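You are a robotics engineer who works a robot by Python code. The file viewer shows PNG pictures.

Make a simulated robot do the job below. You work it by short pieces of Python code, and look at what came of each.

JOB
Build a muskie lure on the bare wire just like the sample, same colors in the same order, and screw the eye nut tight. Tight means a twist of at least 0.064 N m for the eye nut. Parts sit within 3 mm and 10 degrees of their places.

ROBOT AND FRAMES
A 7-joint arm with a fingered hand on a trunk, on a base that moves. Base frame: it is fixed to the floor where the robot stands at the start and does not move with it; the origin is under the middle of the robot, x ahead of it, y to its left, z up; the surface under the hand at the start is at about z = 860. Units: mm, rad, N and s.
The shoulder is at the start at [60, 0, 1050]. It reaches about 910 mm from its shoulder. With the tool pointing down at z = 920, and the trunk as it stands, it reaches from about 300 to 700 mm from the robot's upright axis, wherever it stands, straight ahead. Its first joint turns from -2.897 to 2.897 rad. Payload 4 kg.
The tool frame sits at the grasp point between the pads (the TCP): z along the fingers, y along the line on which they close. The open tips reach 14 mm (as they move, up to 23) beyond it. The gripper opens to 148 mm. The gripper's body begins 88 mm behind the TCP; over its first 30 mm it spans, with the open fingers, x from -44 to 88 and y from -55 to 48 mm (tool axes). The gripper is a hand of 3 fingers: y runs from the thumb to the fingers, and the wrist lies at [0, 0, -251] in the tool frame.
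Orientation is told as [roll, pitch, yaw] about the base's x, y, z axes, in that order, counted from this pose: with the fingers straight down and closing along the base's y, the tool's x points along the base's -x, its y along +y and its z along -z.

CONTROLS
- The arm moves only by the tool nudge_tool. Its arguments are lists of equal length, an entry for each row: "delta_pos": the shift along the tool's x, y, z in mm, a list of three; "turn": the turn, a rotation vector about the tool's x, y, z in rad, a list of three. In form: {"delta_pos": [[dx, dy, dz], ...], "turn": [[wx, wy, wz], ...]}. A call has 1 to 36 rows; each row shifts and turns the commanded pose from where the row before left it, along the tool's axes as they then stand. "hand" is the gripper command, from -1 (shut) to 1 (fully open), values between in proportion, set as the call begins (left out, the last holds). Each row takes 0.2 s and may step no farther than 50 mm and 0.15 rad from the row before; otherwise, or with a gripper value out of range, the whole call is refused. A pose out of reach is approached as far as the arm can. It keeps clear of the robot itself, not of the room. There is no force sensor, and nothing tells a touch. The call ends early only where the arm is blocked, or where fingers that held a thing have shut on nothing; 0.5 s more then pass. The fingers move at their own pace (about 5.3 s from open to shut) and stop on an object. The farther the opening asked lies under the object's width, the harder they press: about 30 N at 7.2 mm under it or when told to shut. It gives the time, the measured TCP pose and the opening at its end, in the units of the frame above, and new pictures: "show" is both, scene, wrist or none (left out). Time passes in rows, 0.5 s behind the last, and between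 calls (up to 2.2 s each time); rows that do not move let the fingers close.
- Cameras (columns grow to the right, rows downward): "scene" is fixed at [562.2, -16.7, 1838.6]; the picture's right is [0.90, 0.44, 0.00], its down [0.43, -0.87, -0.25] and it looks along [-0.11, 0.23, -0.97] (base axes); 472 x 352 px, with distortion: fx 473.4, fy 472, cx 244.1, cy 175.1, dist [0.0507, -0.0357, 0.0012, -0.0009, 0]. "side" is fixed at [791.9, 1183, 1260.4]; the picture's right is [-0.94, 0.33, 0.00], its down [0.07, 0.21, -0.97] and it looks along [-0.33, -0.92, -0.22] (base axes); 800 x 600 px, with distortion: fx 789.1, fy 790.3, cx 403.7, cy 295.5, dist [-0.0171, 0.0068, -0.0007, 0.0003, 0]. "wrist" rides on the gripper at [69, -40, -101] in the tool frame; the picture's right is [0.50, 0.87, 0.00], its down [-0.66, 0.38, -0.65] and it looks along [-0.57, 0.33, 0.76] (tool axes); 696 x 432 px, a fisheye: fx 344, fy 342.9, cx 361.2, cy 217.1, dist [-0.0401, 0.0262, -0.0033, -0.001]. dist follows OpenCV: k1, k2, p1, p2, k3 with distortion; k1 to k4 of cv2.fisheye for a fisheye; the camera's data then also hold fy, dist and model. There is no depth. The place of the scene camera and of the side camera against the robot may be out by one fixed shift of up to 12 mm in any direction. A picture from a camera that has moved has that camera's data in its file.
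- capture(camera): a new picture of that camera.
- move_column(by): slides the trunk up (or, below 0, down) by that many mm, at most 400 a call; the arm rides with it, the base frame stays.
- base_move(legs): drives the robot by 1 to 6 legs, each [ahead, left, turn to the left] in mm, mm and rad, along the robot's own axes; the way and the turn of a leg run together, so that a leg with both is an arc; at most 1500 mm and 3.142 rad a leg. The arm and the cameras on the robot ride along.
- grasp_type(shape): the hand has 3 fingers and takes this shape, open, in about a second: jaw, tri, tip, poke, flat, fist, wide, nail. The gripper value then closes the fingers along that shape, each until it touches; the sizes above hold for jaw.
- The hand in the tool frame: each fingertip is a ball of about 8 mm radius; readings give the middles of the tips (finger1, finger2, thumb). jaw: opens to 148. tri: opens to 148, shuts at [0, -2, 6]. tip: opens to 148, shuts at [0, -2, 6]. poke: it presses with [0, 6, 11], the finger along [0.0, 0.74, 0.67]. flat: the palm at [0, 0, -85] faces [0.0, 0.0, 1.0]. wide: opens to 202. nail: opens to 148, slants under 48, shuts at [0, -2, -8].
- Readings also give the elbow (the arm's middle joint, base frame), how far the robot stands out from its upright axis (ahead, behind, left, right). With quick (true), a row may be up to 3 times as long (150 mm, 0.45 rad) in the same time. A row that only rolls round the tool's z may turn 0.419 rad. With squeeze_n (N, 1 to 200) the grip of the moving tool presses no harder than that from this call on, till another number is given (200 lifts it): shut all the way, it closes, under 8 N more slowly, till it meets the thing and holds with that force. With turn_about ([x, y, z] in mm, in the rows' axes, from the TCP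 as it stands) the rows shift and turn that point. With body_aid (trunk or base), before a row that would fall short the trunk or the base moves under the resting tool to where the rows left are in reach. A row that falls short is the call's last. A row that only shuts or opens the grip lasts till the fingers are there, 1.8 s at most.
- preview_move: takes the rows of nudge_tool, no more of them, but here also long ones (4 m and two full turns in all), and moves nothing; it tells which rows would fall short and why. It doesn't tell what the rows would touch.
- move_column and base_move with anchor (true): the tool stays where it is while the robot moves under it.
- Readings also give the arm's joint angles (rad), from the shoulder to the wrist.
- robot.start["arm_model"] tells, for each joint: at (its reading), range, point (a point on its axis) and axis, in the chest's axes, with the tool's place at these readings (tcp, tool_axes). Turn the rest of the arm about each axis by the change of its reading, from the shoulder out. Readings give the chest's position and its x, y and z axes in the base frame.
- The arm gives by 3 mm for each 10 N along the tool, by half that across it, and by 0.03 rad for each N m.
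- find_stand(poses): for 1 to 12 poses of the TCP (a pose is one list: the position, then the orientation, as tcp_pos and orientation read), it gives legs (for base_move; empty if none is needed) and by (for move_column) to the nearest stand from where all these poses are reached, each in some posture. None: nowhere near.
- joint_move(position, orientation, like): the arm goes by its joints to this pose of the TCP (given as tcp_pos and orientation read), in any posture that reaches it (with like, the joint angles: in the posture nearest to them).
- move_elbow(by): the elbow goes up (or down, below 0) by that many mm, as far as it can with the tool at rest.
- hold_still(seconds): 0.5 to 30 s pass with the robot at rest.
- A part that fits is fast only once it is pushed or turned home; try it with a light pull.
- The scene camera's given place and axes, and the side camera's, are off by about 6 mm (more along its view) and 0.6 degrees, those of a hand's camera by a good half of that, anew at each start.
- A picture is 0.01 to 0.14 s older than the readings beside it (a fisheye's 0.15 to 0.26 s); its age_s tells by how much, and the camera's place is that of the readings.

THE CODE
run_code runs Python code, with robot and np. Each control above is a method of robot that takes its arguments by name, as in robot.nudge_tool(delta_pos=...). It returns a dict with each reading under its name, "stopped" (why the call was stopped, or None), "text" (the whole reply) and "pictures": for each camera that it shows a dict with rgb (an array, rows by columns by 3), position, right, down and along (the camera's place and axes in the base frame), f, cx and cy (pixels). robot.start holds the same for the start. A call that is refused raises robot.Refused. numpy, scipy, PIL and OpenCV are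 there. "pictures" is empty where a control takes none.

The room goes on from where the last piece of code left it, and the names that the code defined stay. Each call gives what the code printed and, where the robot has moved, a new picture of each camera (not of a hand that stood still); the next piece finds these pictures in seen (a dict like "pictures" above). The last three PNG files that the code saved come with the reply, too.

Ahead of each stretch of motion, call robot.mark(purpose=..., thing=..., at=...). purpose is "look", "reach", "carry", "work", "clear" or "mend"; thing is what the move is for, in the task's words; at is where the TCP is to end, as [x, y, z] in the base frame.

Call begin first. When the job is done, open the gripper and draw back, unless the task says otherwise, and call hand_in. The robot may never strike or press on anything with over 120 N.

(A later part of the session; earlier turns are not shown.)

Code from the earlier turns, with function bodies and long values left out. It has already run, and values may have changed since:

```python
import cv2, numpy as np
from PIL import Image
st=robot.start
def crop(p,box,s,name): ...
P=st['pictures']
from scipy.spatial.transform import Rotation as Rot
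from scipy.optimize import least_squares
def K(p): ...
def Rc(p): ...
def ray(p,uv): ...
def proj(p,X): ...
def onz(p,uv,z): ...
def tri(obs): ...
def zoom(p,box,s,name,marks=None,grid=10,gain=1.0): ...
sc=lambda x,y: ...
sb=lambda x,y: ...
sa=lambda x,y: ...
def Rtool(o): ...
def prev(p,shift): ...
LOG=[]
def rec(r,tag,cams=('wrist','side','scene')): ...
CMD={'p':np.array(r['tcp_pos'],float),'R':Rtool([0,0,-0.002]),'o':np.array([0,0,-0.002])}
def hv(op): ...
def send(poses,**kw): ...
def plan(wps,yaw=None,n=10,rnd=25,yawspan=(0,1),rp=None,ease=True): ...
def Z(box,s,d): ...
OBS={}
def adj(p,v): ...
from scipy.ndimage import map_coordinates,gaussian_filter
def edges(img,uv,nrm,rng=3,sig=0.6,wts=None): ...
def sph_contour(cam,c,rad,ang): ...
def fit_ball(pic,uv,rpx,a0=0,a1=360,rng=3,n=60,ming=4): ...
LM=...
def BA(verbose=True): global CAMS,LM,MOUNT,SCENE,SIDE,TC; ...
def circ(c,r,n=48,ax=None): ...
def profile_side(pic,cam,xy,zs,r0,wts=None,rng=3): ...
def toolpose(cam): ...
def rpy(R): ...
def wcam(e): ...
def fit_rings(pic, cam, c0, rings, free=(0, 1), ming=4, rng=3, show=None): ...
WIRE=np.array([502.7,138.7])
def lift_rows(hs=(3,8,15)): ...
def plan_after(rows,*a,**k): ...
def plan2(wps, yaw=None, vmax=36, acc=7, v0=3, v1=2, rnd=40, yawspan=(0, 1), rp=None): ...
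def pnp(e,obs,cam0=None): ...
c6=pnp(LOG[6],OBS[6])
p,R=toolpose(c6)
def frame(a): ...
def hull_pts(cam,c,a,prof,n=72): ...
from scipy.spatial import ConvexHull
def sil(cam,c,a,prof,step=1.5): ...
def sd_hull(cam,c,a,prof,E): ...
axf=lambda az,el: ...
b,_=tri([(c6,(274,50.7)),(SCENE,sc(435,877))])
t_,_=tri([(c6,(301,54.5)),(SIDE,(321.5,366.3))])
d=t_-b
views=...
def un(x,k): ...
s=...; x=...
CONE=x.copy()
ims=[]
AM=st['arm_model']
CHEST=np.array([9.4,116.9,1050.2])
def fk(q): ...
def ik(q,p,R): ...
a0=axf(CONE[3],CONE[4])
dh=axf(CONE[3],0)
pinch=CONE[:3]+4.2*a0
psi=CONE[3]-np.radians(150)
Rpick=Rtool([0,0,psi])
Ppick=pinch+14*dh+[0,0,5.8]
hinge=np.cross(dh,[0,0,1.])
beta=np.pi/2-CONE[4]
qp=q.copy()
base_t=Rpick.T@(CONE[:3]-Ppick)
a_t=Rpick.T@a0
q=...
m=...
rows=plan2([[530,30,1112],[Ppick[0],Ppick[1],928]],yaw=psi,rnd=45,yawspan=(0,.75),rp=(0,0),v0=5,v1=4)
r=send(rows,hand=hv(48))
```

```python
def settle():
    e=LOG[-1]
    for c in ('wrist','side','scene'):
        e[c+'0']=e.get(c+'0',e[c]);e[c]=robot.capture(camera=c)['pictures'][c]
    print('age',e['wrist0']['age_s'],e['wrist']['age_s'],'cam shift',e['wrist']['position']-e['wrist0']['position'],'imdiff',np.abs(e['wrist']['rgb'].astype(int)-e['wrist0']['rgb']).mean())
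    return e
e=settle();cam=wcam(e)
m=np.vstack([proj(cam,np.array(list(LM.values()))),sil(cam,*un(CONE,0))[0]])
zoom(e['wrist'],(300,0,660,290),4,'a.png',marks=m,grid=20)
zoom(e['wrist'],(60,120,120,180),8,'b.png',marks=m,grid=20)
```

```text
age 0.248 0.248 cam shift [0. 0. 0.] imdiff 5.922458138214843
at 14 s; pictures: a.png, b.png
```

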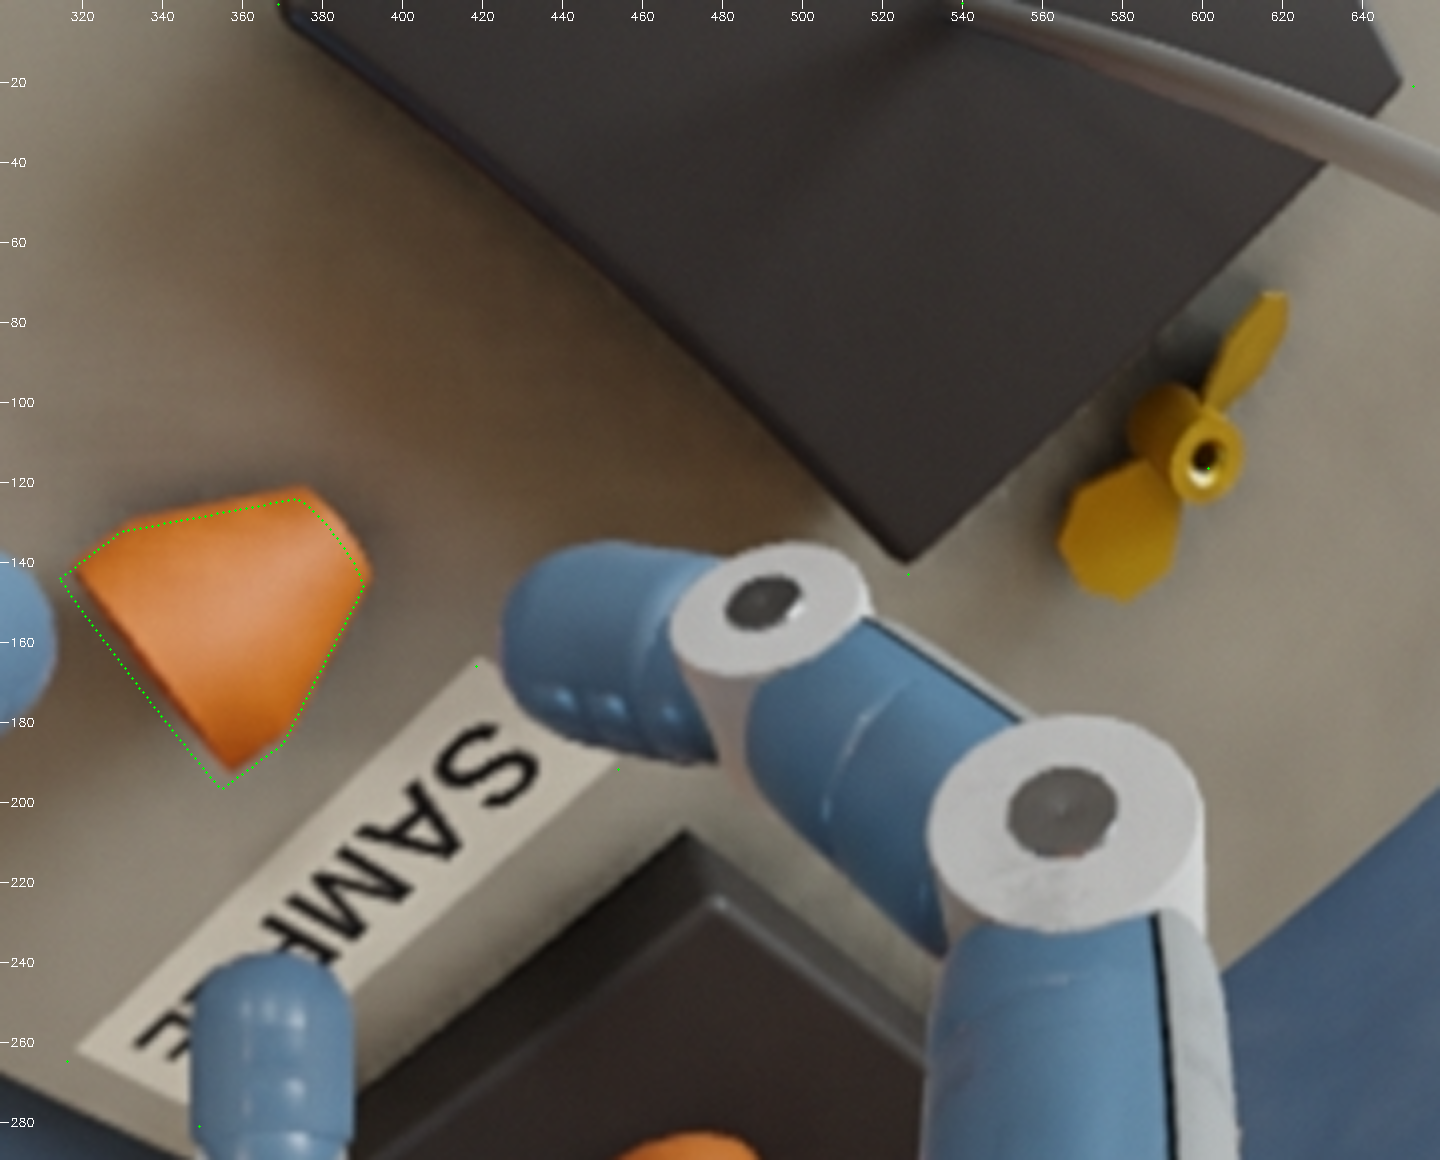

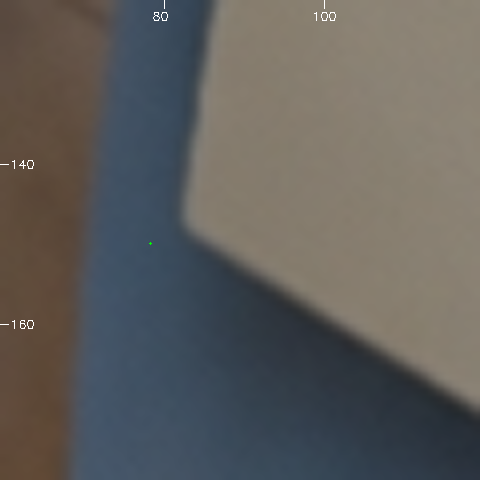

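```python
ps=[e['wrist0'],seen['wrist'],e['wrist'],robot.capture(camera='wrist')['pictures']['wrist']]
for q in ps: print(q['age_s'],q['position'],q['rgb'].mean())
Image.fromarray(np.hstack([zoom(q,(305,110,405,200),4,None,grid=20,marks=m) for q in ps])).save('a.png')
print(LOG[5]['wrist']['age_s'],LOG[6]['wrist']['age_s'],LOG[5]['wrist']['position'],LOG[6]['wrist']['position'])
```

```text
0.248 [ 462.8   81.4 1028.8] 103.0619501206187
0.248 [ 462.8   81.4 1028.8] 100.62894782354194
0.248 [ 462.8   81.4 1028.8] 97.14723020434228
0.248 [ 462.8   81.4 1028.8] 104.23168768624947
0.243 0.24 [ 435.4   80.4 1212.4] [ 434.9   78.7 1213.1]
at 14 s; pictures: a.png
```

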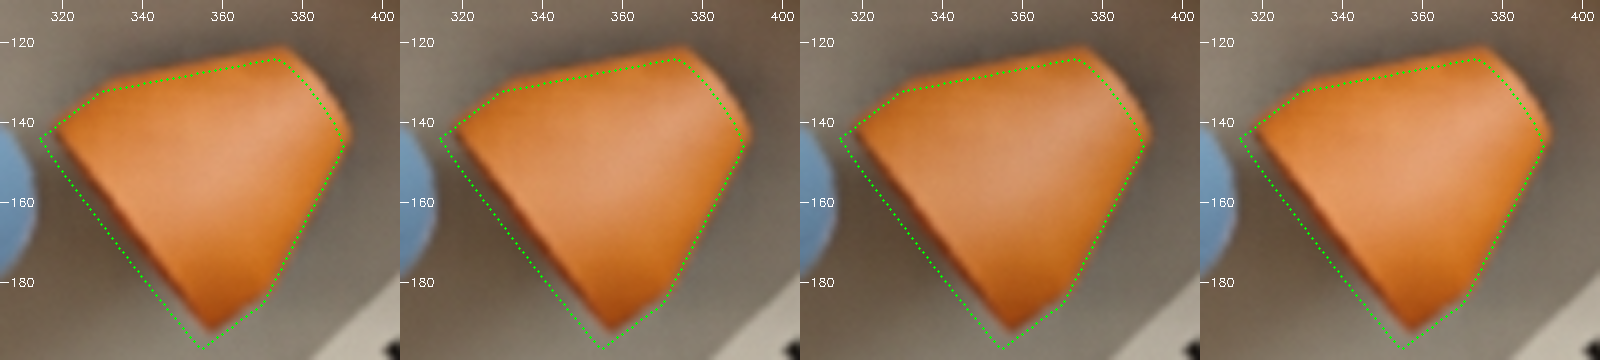

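```python
r=robot.hold_still(seconds=0.5)
e=rec(r,'hover lying settled');cam=wcam(e);print(e['wrist']['position'],e['wrist']['age_s'])
m=np.vstack([proj(cam,np.array(list(LM.values()))),sil(cam,*un(CONE,0))[0]])
zoom(e['wrist'],(300,0,660,290),4,'a.png',marks=m,grid=20)
zoom(e['wrist'],(60,120,120,180),8,'b.png',marks=m,grid=20)
```

```text
8 hover lying settled stopped None t 14.1 tcp [529.7, 38.1, 928.4] [0.001, -0.004, -1.122] open 47.5 [[27.4, 15.9, 6.0], [-27.8, 16.8, 5.6], [0.2, -32.0, 6.3]] q [-0.084, 0.471, -0.326, 1.733, 0.178, 0.962, -0.763] chest [9.5, 116.8, 1050.4]
[ 462.6   81.3 1029. ] 0.226
at 14 s; pictures: scene, wrist, side, a.png, b.png
```

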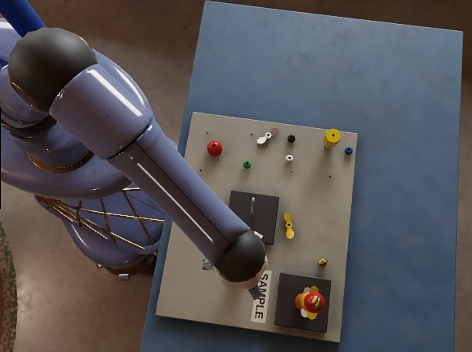

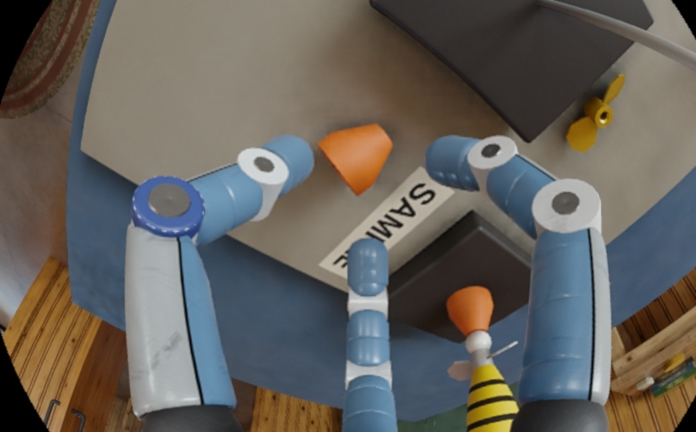

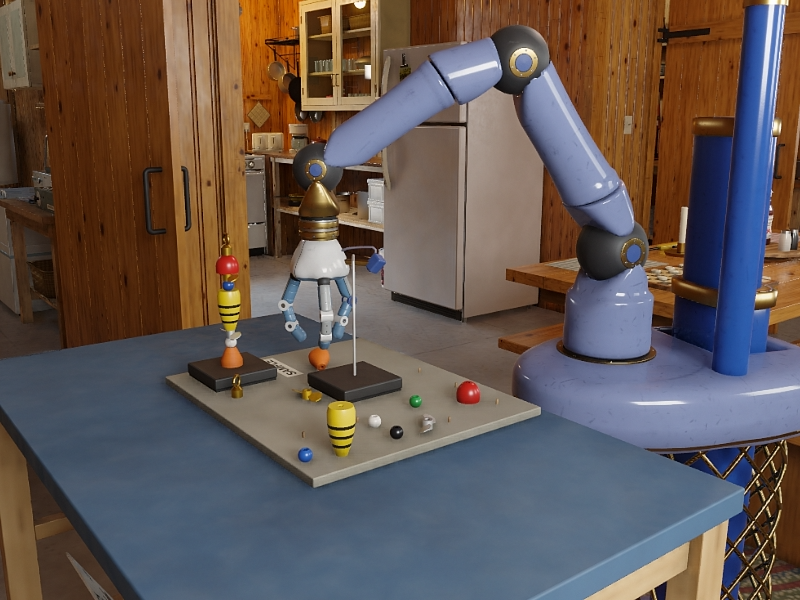

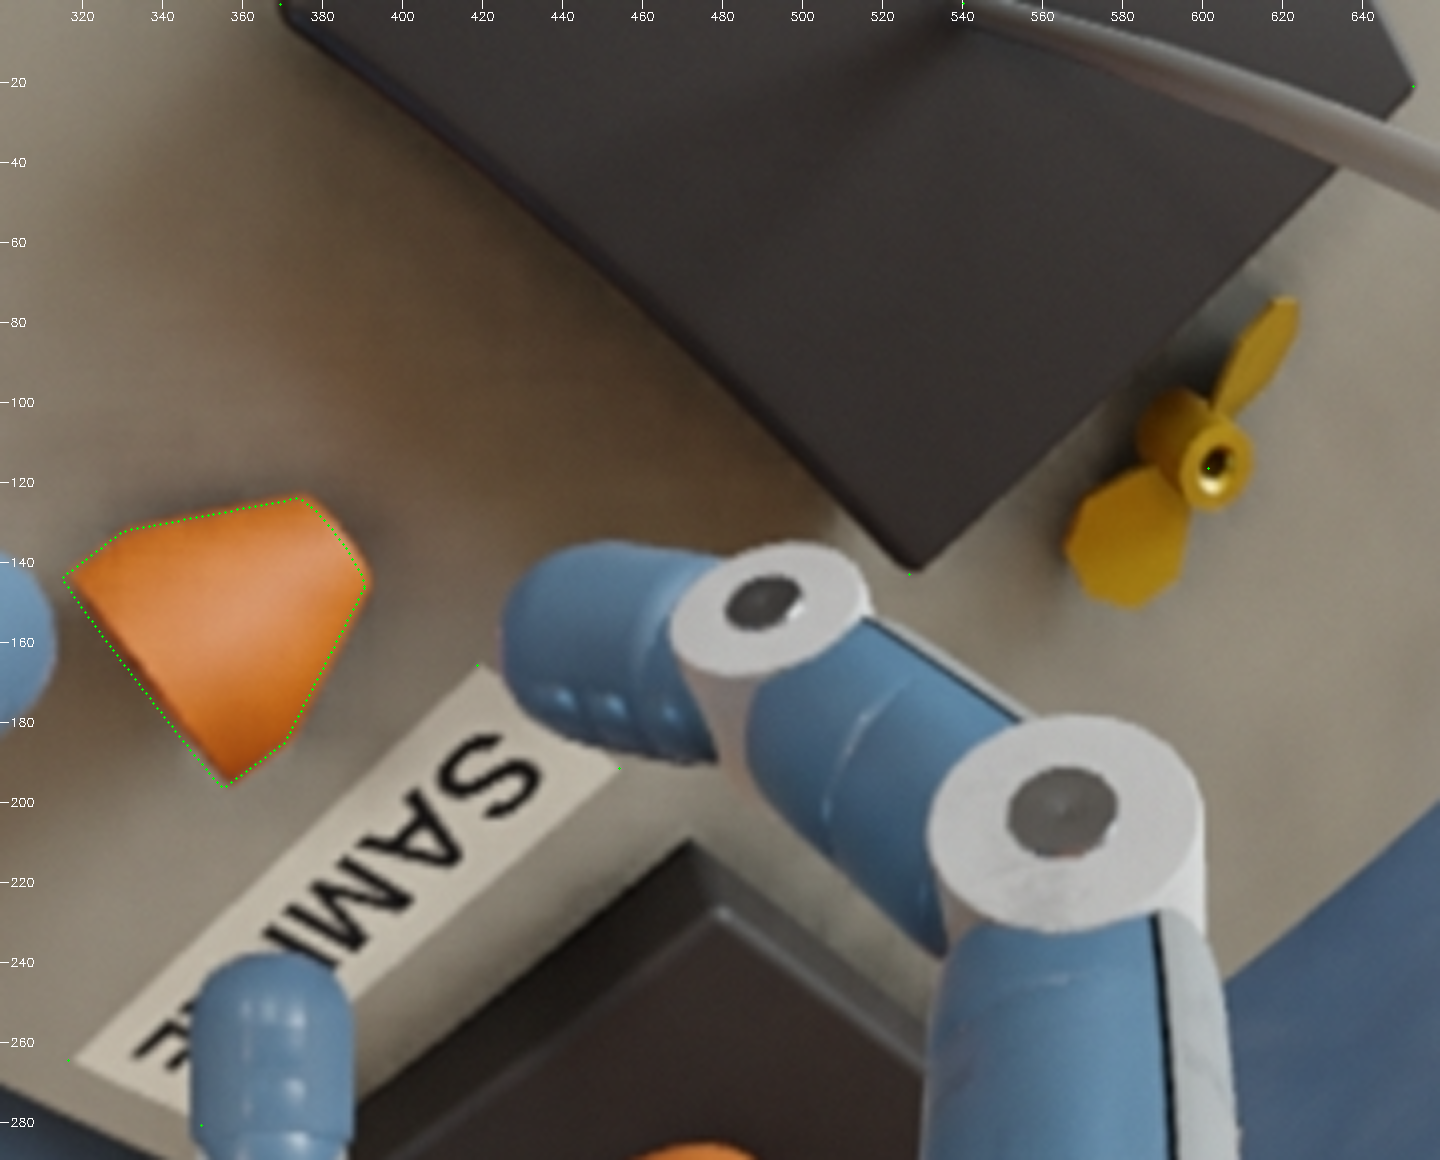

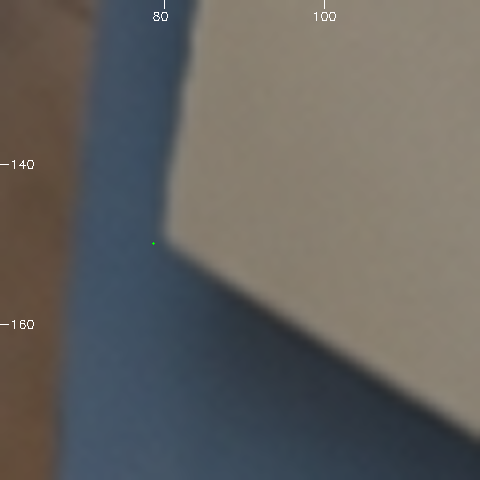

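```python
OBS[8]={**Z((300,0),4,dict(La=(73,1058),Lb=(481,663),Lc=(621,767),sSE=(915,571),sNE=(1416,85),gold=(1215,466))),**Z((60,120),8,dict(bSW=(163,240)))}
LOG[2]['wrist']['position']=LOG[2]['wrist']['position']+[0,0,1.1]
BA()
PC=[(0,15.85),(9,15.85),(28,6.9)]
def fit_sil(views,c,a,prof,ming=8,rng=3,prior=None,show=None,mask=None,fixa=False,wts=None):
    x0,y0,a=frame(a);c=np.array(c,float);x=np.zeros(5)
    g_=lambda x:(c+x[:3],(a+x[3]*x0+x[4]*y0)/np.linalg.norm(a+x[3]*x0+x[4]*y0),prof)
    pr=np.array(prior if prior is not None else [5,5,5,.3,.3],float)
    for it in range(5):
        Es=[]
        for pic,cam in views:
            uv,n=sil(cam,*g_(x));E,g=edges(pic['rgb'],uv,n,rng if it<3 else 1.5,wts=wts);k=g>ming
            if mask is not None:k&=mask(pic,cam,E,n)
            Es.append(E[k])
        s=least_squares(lambda x:np.concatenate([sd_hull(cam,*g_(x),E)/.3 for (pic,cam),E in zip(views,Es)]+[x/pr]),x,loss='soft_l1',x_scale=[1,1,1,.05,.05]);x=s.x
    if show:
        ims=[]
        for (pic,cam),E in zip(views,Es):
            uv,n=sil(cam,*g_(x));u=uv.mean(0).astype(int);h=[h for h in (20,25,35,50,70,100,175) if h>np.ptp(uv,axis=0).max()*.62][0]
            im=zoom(pic,(u[0]-h,u[1]-h,u[0]+h,u[1]+h),350/h,None,marks=uv)
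            for q in E:cv2.circle(im,tuple(np.round((q-u+h+.5)*350/h-.5).astype(int)),1,(255,0,255),-1)
            ims.append(im)
        Image.fromarray(np.hstack(ims)).save(show)
    return g_(x)[0],g_(x)[1],np.std(s.fun)*.3,[len(E) for E in Es]
cb,ca,sd,n=fit_sil([(LOG[8]['wrist'],CAMS[8]),(LOG[6]['wrist'],CAMS[6]),(LOG[6]['side'],SIDE),(LOG[6]['scene'],SCENE)],CONE[:3],a0,PC,show='a.png')
print('\n',cb,np.degrees([np.arctan2(ca[1],ca[0]),np.arcsin(ca[2])]),sd,n)
p,R=toolpose(CAMS[8]);print(p,rpy(R).tolist(),p-CMD['p'])
```

```text
rms 0.5593228078811378 mount [-3.25 -1.63  2.07  2.6   1.66  0.94] TC [ 67.55 -42.75 -98.38] scene [ 1.57 -5.1   5.36 -3.4  -1.95  0.62] side [-3.53  3.95  7.14  1.19 -1.59 -3.9 ] tp [ 1.84 -0.36  0.31]
[[ 0.04 -0.03  0.32  0.35  0.36  0.44]
 [-0.19 -0.5  -0.75  1.12  0.96 -0.05]
 [ 0.14  0.72  0.15 -1.72 -0.15  0.93]
 [-0.01 -0.51 -0.26  0.99 -0.24 -0.03]
 [ 0.32  0.26  0.51 -0.9   0.14 -1.25]
 [-0.12  0.19  0.   -0.67 -1.09 -0.13]]
La [590.1  -44.75 872.28]; Lb [558.56  50.33 872.88]; Lc [585.22  59.32 872.84]; Ld [616.7  -36.01 872.68]; green [444.39 233.31 879.72]; white [518.01 284.17 879.72]; black [503.12 326.24 879.71]; blue [622.28 355.12 879.73]; pA [388.87  99.19 875.99]; pB [362.51 179.71 875.94]; pC [422.59 299.24 875.93]; pD [534.39 262.78 875.93]; pE [610.24 287.97 875.86]; pF [335.93 260.52 875.8 ]; bNW [285.5  290.4  872.46]; bNE [624.12 402.86 872.54]; bSE [758.1   -4.11 872.59]; bSW [ 418.8  -115.67  872.44]; orange [539.48 -27.33 901.3 ]; red [367.1  234.9  898.31]; yellow [578.58 351.55 932.49]; silver [456.58 310.16 884.7 ]; gold [576.22 155.14 884.59]; wb [502.36 137.84 892.37]; wt [ 502.39  137.79 1066.8 ]; sNE [533.59 197.96 891.64]; sNW [440.6  166.56 891.54]; sSW [471.08  76.17 891.8 ]; sSE [563.5  106.05 891.67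]; big 1 bSW [-0.68  1.16]
big side sNE [-0.96 -0.81]

 [527.85  19.34 889.43] [ 86.23 -21.75] 0.37579566786263724 [148, 73, 39, 38]
[529.2   36.07 928.41] [0.0035343146988924268, -0.0021764103976207316, -1.121225473964106] [ 0.46 -0.88  0.41]
at 14 s; pictures: none, as the robot has not moved
```

View /workdir/runs/start0/a.png

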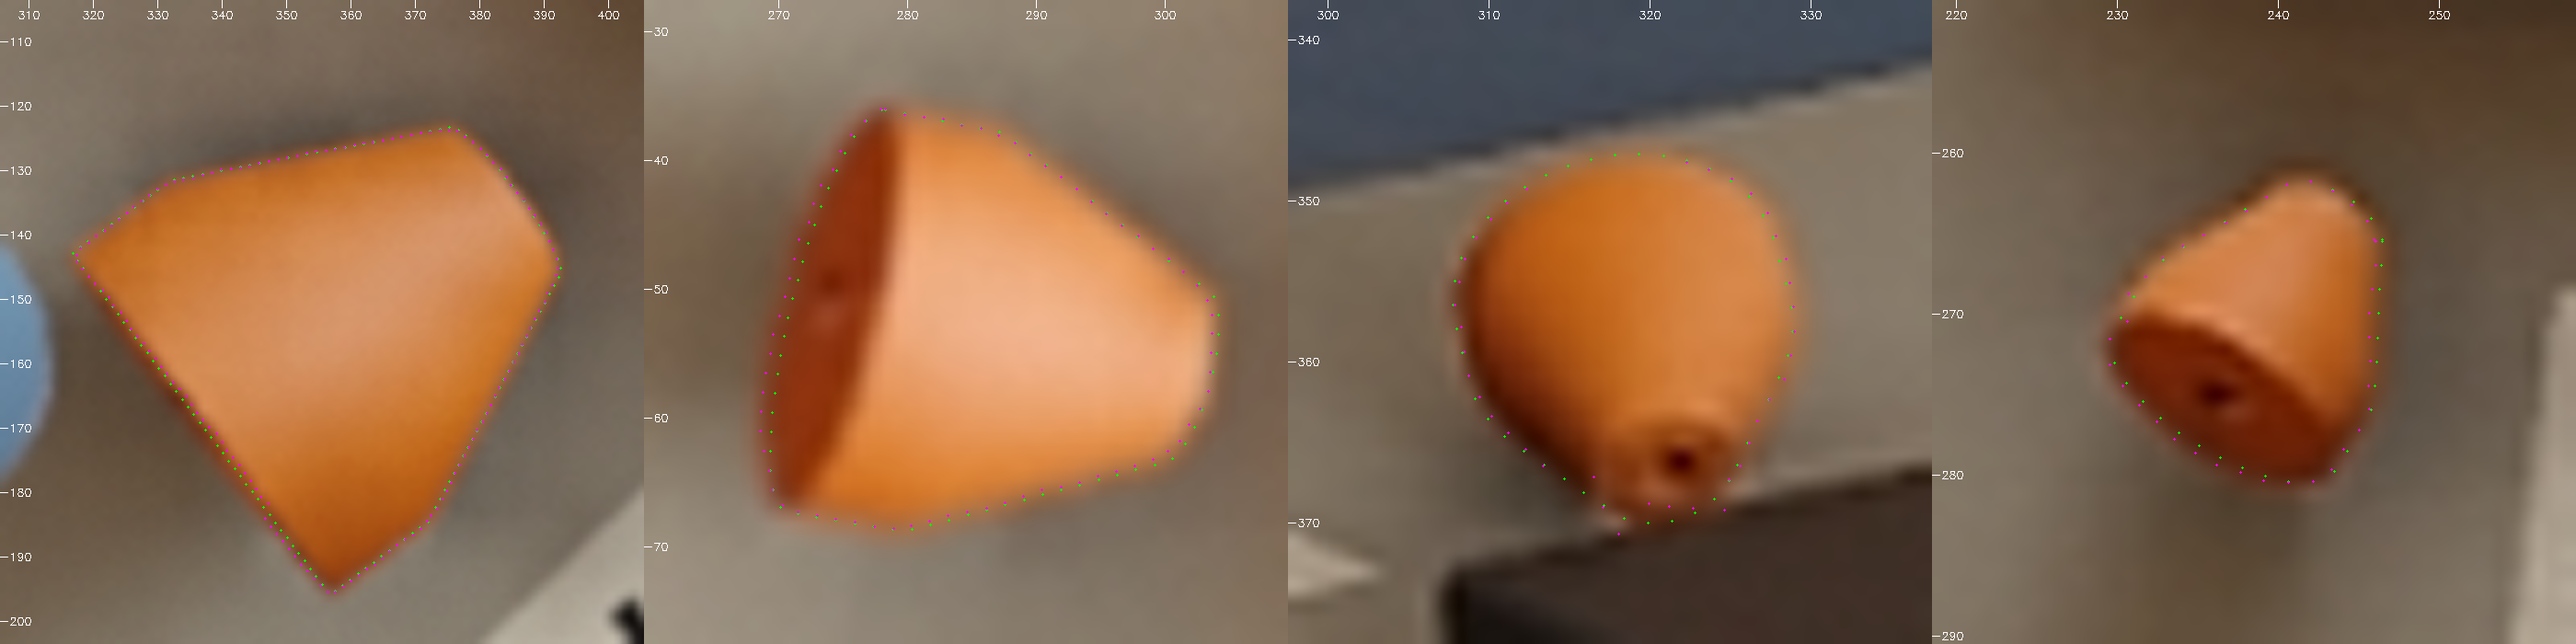

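```python
def go(rows,**kw): return send(rows+[rows[-1]],**kw)
OFF=np.array([0.45,-0.6,0.4])
r=go(plan([np.array([528.8,36.6,893.9])-OFF],n=5),hand=hv(44))
e=rec(r,'at lying')
def tips_true(r):
    t=np.array(r['fingertips'],float);t[:,:2]*=(1+1.84/np.linalg.norm(t[:,:2],axis=1))[:,None];t[:,2]-=.35;return t
def orange_mask(pic,cam,E,n):
    im=pic['rgb'].astype(float);s=lambda Q:np.stack([map_coordinates(im[...,c],[Q[:,1],Q[:,0]],order=1) for c in range(3)],-1)
    a=s(E-2*n);b=s(E+2.5*n);o=lambda v:(v[:,0]>2.0*v[:,2])&(v[:,0]>1.35*v[:,1])
    return o(a)&~o(b)
cam=wcam(e);p,R=toolpose(cam);print(p,rpy(R).tolist())
cb,ca,sd,n=fit_sil([(e['wrist'],cam)],[527.6,19.3,889.8],axf(np.radians(86),np.radians(-23.3)),PC,show='a.png',prior=[1,1,.3,.03,.02],mask=orange_mask)
print(cb,np.degrees([np.arctan2(ca[1],ca[0]),np.arcsin(ca[2])]),sd,n)
F=np.array(frame(ca));print((p+tips_true(r)@R.T-cb)@F.T,F)
zoom(e['side'],(280,315,360,385),14,'b.png')
```

```text
cmd [528.35  37.2  893.5 ] [0.0, 0.0, -1.122] meas-cmd [ 1.35 -1.8  -2.  ]
9 at lying stopped None t 15.4 tcp [529.7, 35.4, 891.5] [0.001, -0.004, -1.122] open 44.1 [[25.8, 15.1, 6.3], [-26.4, 15.1, 5.8], [-0.2, -29.9, 6.0]] q [-0.066, 0.527, -0.307, 1.77, 0.201, 0.873, -0.782] chest [9.6, 116.8, 1050.4]
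[527.46  35.75 892.48] [0.002981138205665368, -0.002291196698811282, -1.1221892300202203]
[526.19  20.22 885.94] [ 85.73 -23.7 ] 0.34985157356266333 [178]
[[  0.34 -19.54  43.09]
 [ 27.99  -0.83  -1.1 ]
 [-27.26  -0.54  -0.74]] [[ 1.   -0.07  0.  ]
 [-0.03 -0.4  -0.92]
 [ 0.07  0.91 -0.4 ]]
at 15 s; pictures: scene, wrist, side, a.png, b.png
```

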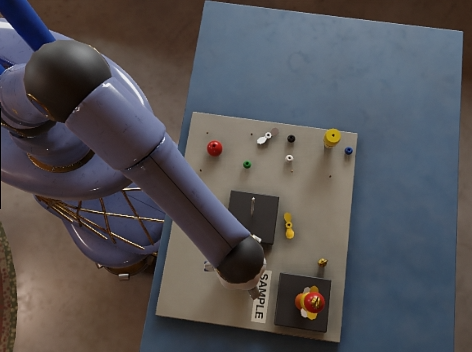

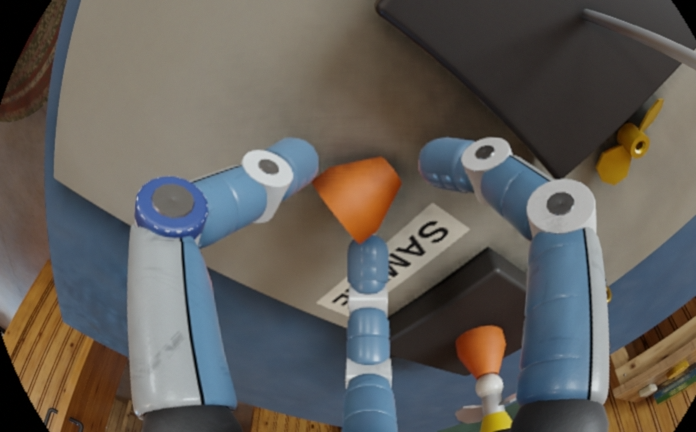

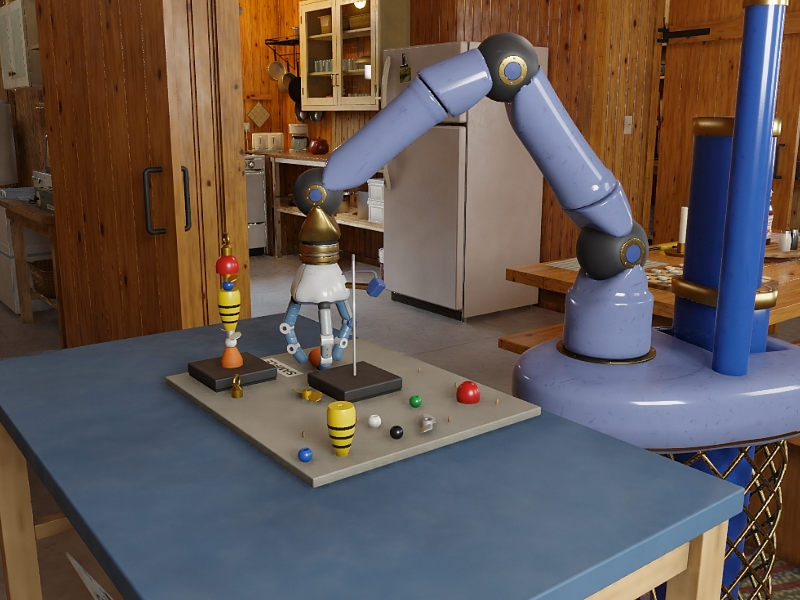

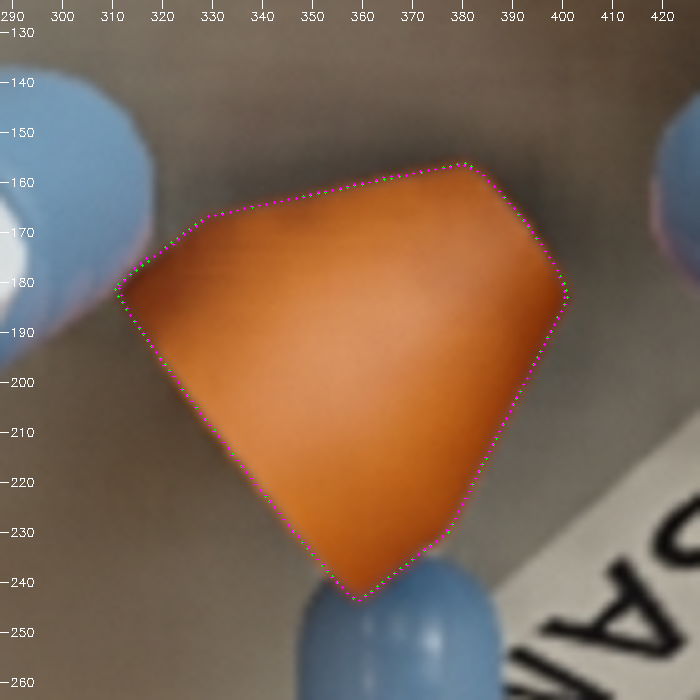

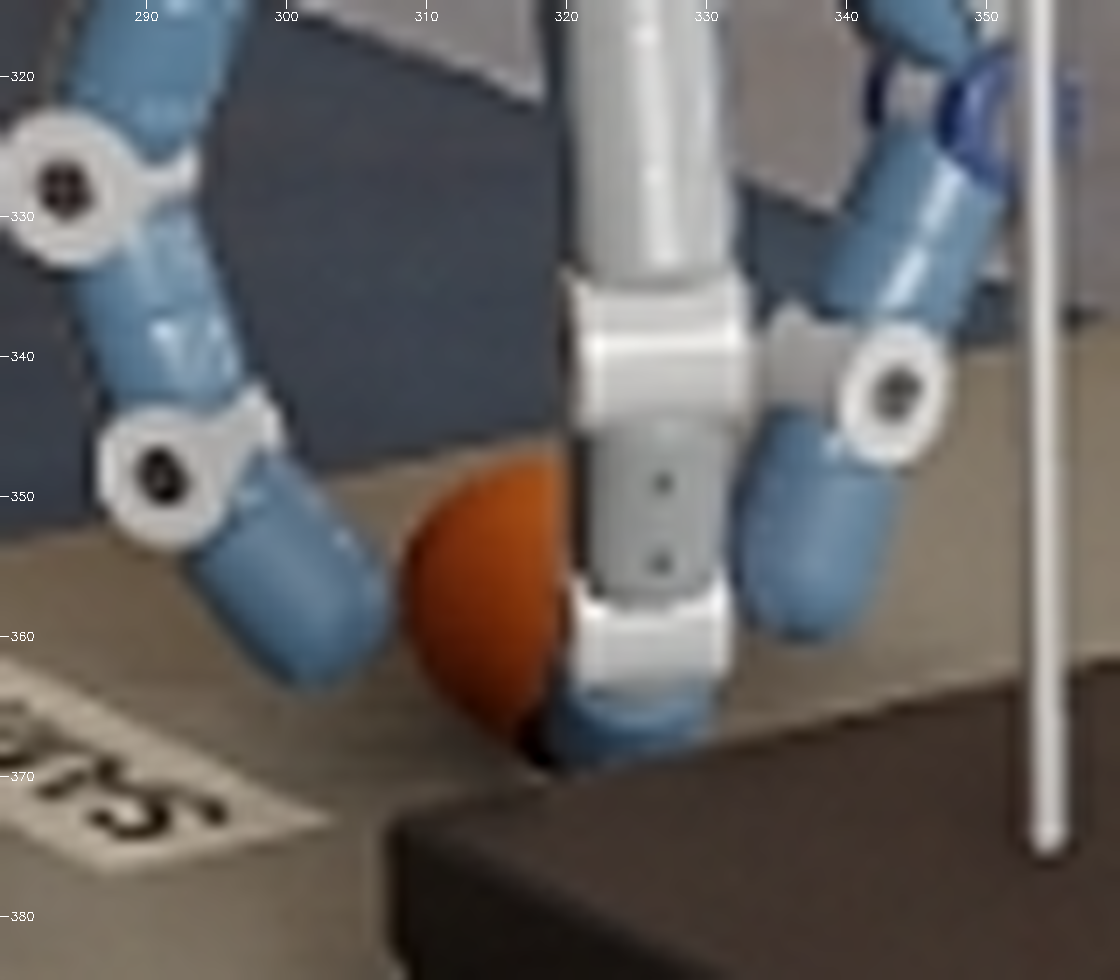

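```python
m=np.vstack([proj(cam,np.array(list(LM.values()))),sil(cam,[527.6,19.3,889.8],axf(np.radians(86),np.radians(-23.3)),PC)[0]])
zoom(e['wrist'],(300,0,696,330),4,'a.png',marks=m,grid=20)
zoom(e['wrist'],(30,150,90,210),8,'b.png',marks=m,grid=20)
m=np.vstack([sph_contour(SIDE,t,9.3,np.linspace(0,6.28,40)) for t in p+tips_true(r)@R.T]+[sil(SIDE,[527.6,19.3,889.8],axf(np.radians(86),np.radians(-23.3)),PC)[0]])
zoom(e['side'],(280,315,360,385),14,'c.png',marks=m)
print(fk(r['joint angles'])[0],fk(LOG[8]['r']['joint angles'])[0])
```

```text
[528.57  38.05 893.38] [529.32  39.03 929.87]
at 15 s; pictures: a.png, b.png, c.png
```

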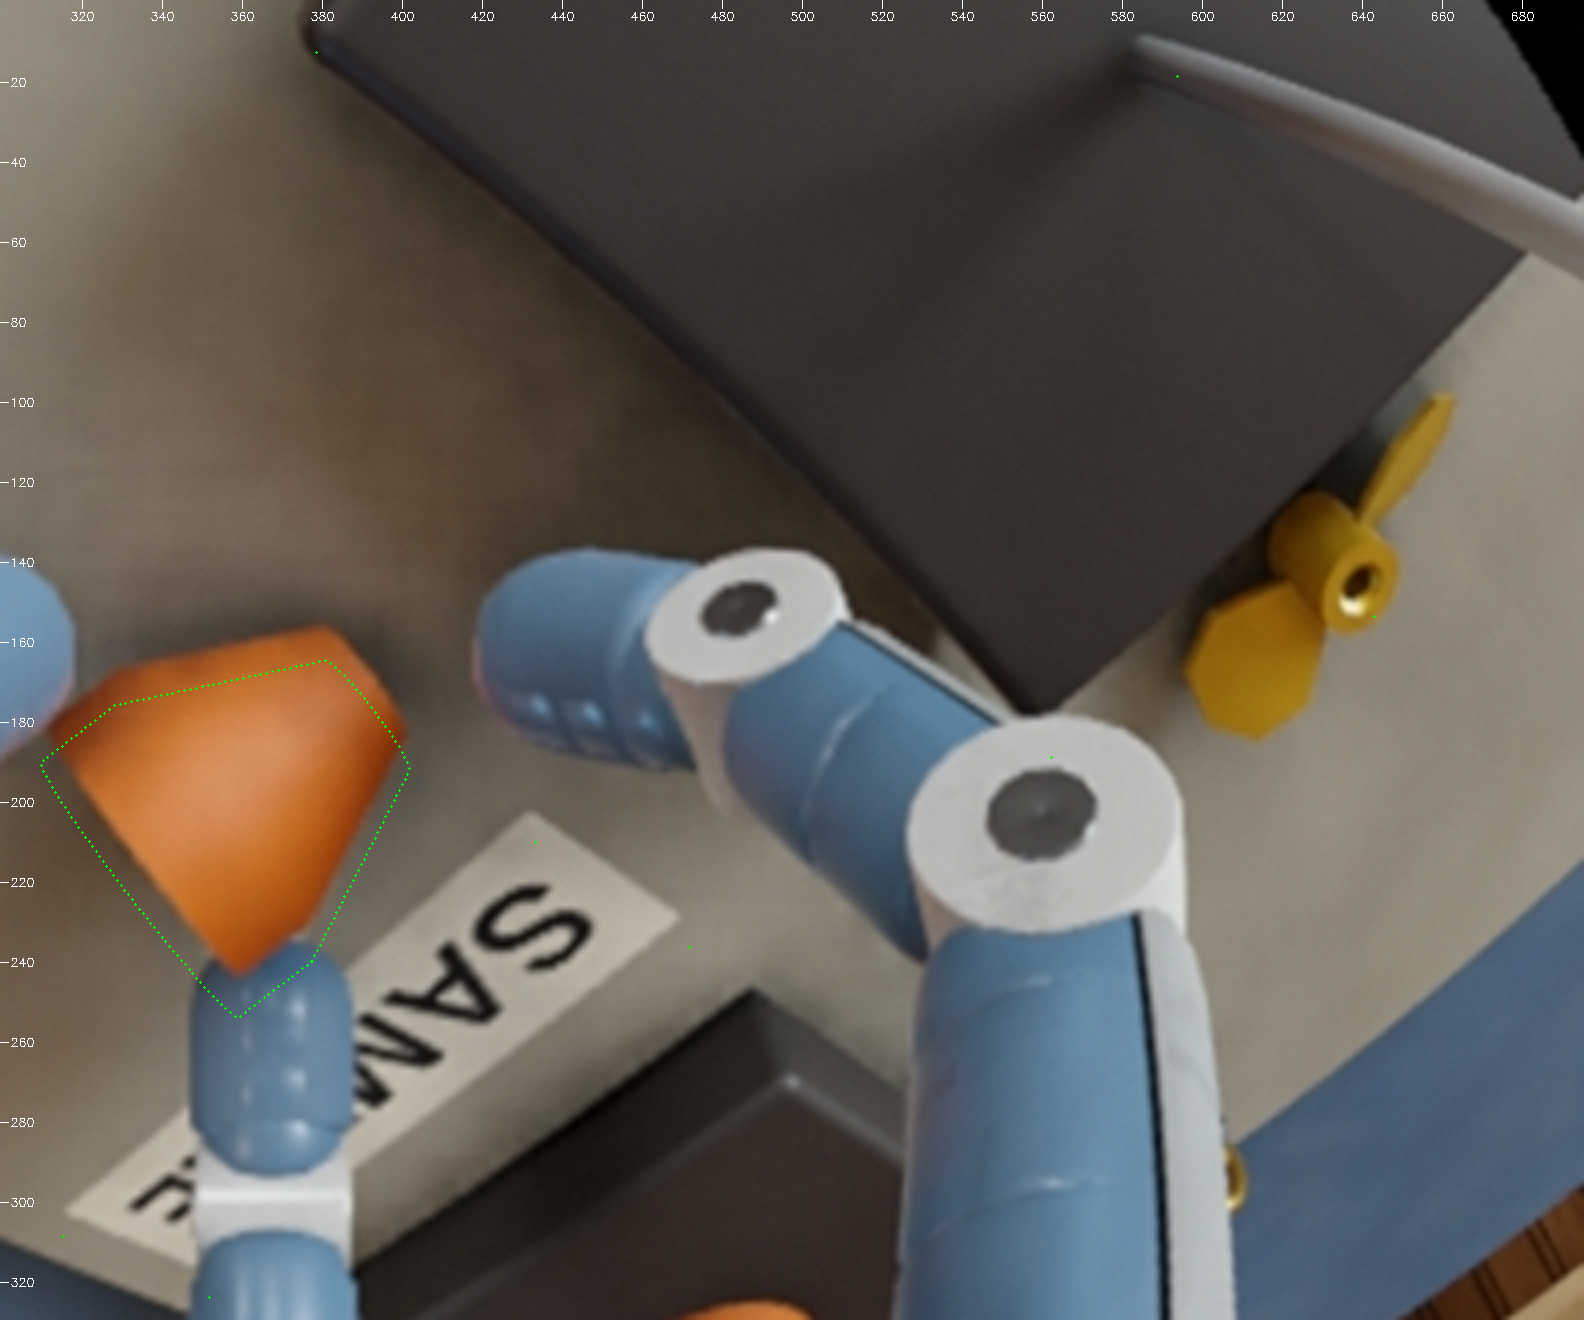

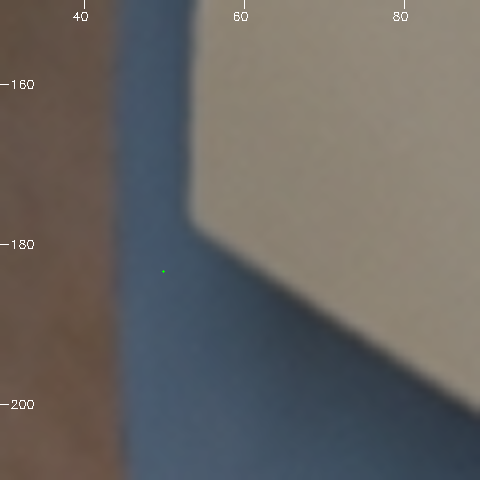

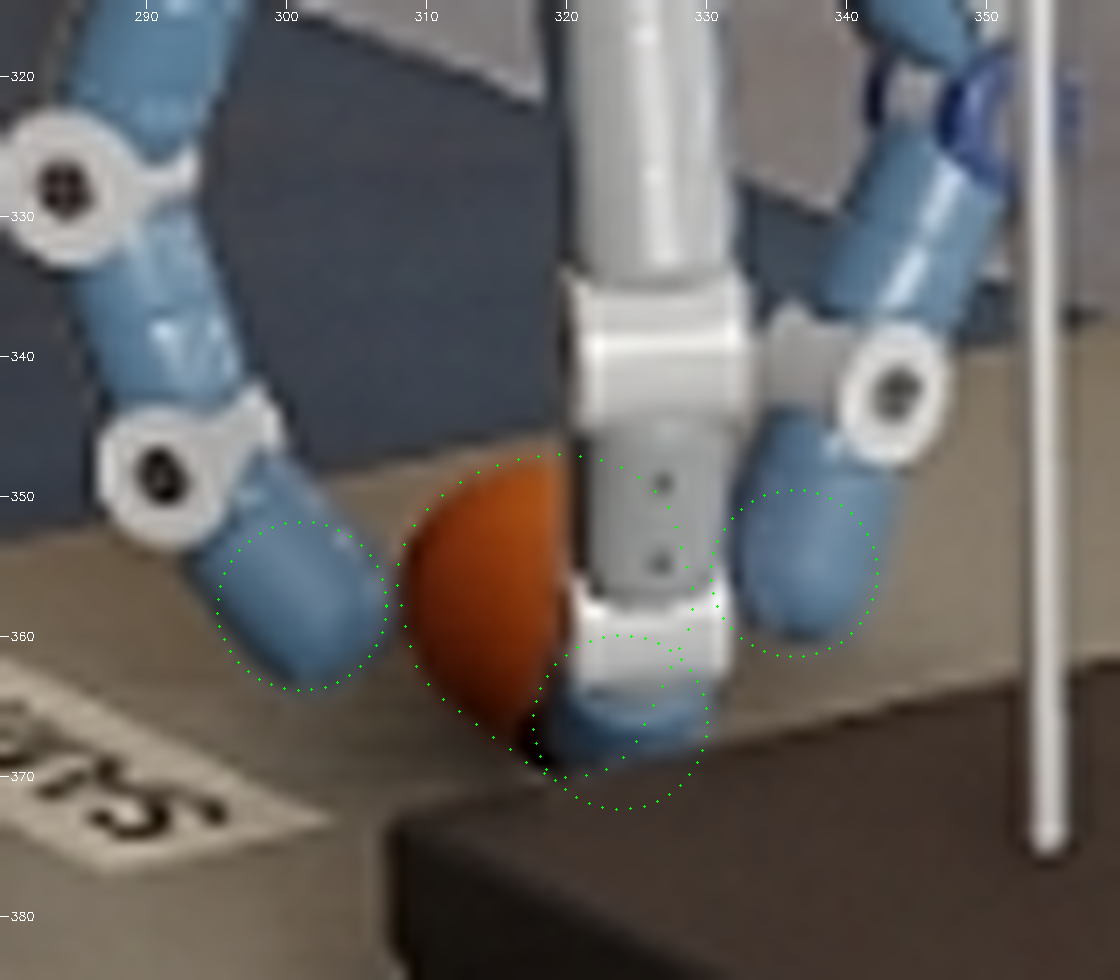

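```python
def go(rows,tag,**kw):
    r=send(rows,**kw)
    if r['stopped']:
        CMD['p']=np.array(r['tcp_pos'],float);CMD['o']=np.array(r['orientation'],float);CMD['R']=Rtool(CMD['o'])
    print('  first:',r['clock'],r['tcp_pos'],r['opening'],r['fingertips'])
    return still(tag)
def still(tag,s=0.5):
    r=robot.hold_still(seconds=s);r['cmd']=(CMD['p'].copy(),CMD['o'].copy());return rec(r,tag)
e=still('at lying settled');r=e['r']
cam=wcam(e);p,R=toolpose(cam);print(p,rpy(R).tolist())
cb,ca,sd,n=fit_sil([(e['wrist'],cam)],[527.6,19.3,889.8],axf(np.radians(86),np.radians(-23.3)),PC,show='a.png',prior=[1,1,.3,.03,.02],mask=orange_mask)
print(cb,np.degrees([np.arctan2(ca[1],ca[0]),np.arcsin(ca[2])]),sd,n)
F=np.array(frame(ca));print((p+np.array(r['fingertips'])@R.T-cb)@F.T)
m=np.vstack([proj(cam,np.array(list(LM.values()))),sil(cam,[527.6,19.3,889.8],axf(np.radians(86),np.radians(-23.3)),PC)[0]]+[sph_contour(TC,t,8,np.linspace(0,6.28,40)) for t in r['fingertips']])
zoom(e['wrist'],(260,0,696,330),3.5,'b.png',marks=m,grid=20)
```

```text
10 at lying settled stopped None t 15.9 tcp [529.6, 35.5, 891.9] [0.001, -0.004, -1.122] open 44.1 [[25.8, 15.1, 6.3], [-26.4, 15.1, 5.8], [-0.2, -29.9, 6.0]] q [-0.066, 0.525, -0.307, 1.772, 0.201, 0.871, -0.782] chest [9.5, 116.8, 1050.4]
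[527.36  35.87 892.83] [0.0036508252332856372, -0.0026920275549160433, -1.1216782555337474]
[526.39  20.15 889.9 ] [ 86.12 -23.11] 0.1549433795085953 [181]
[[  0.32 -14.8   43.3 ]
 [ 26.11   2.42   1.31]
 [-25.96   2.61   1.98]]
at 16 s; pictures: scene, wrist, side, a.png, b.png
```

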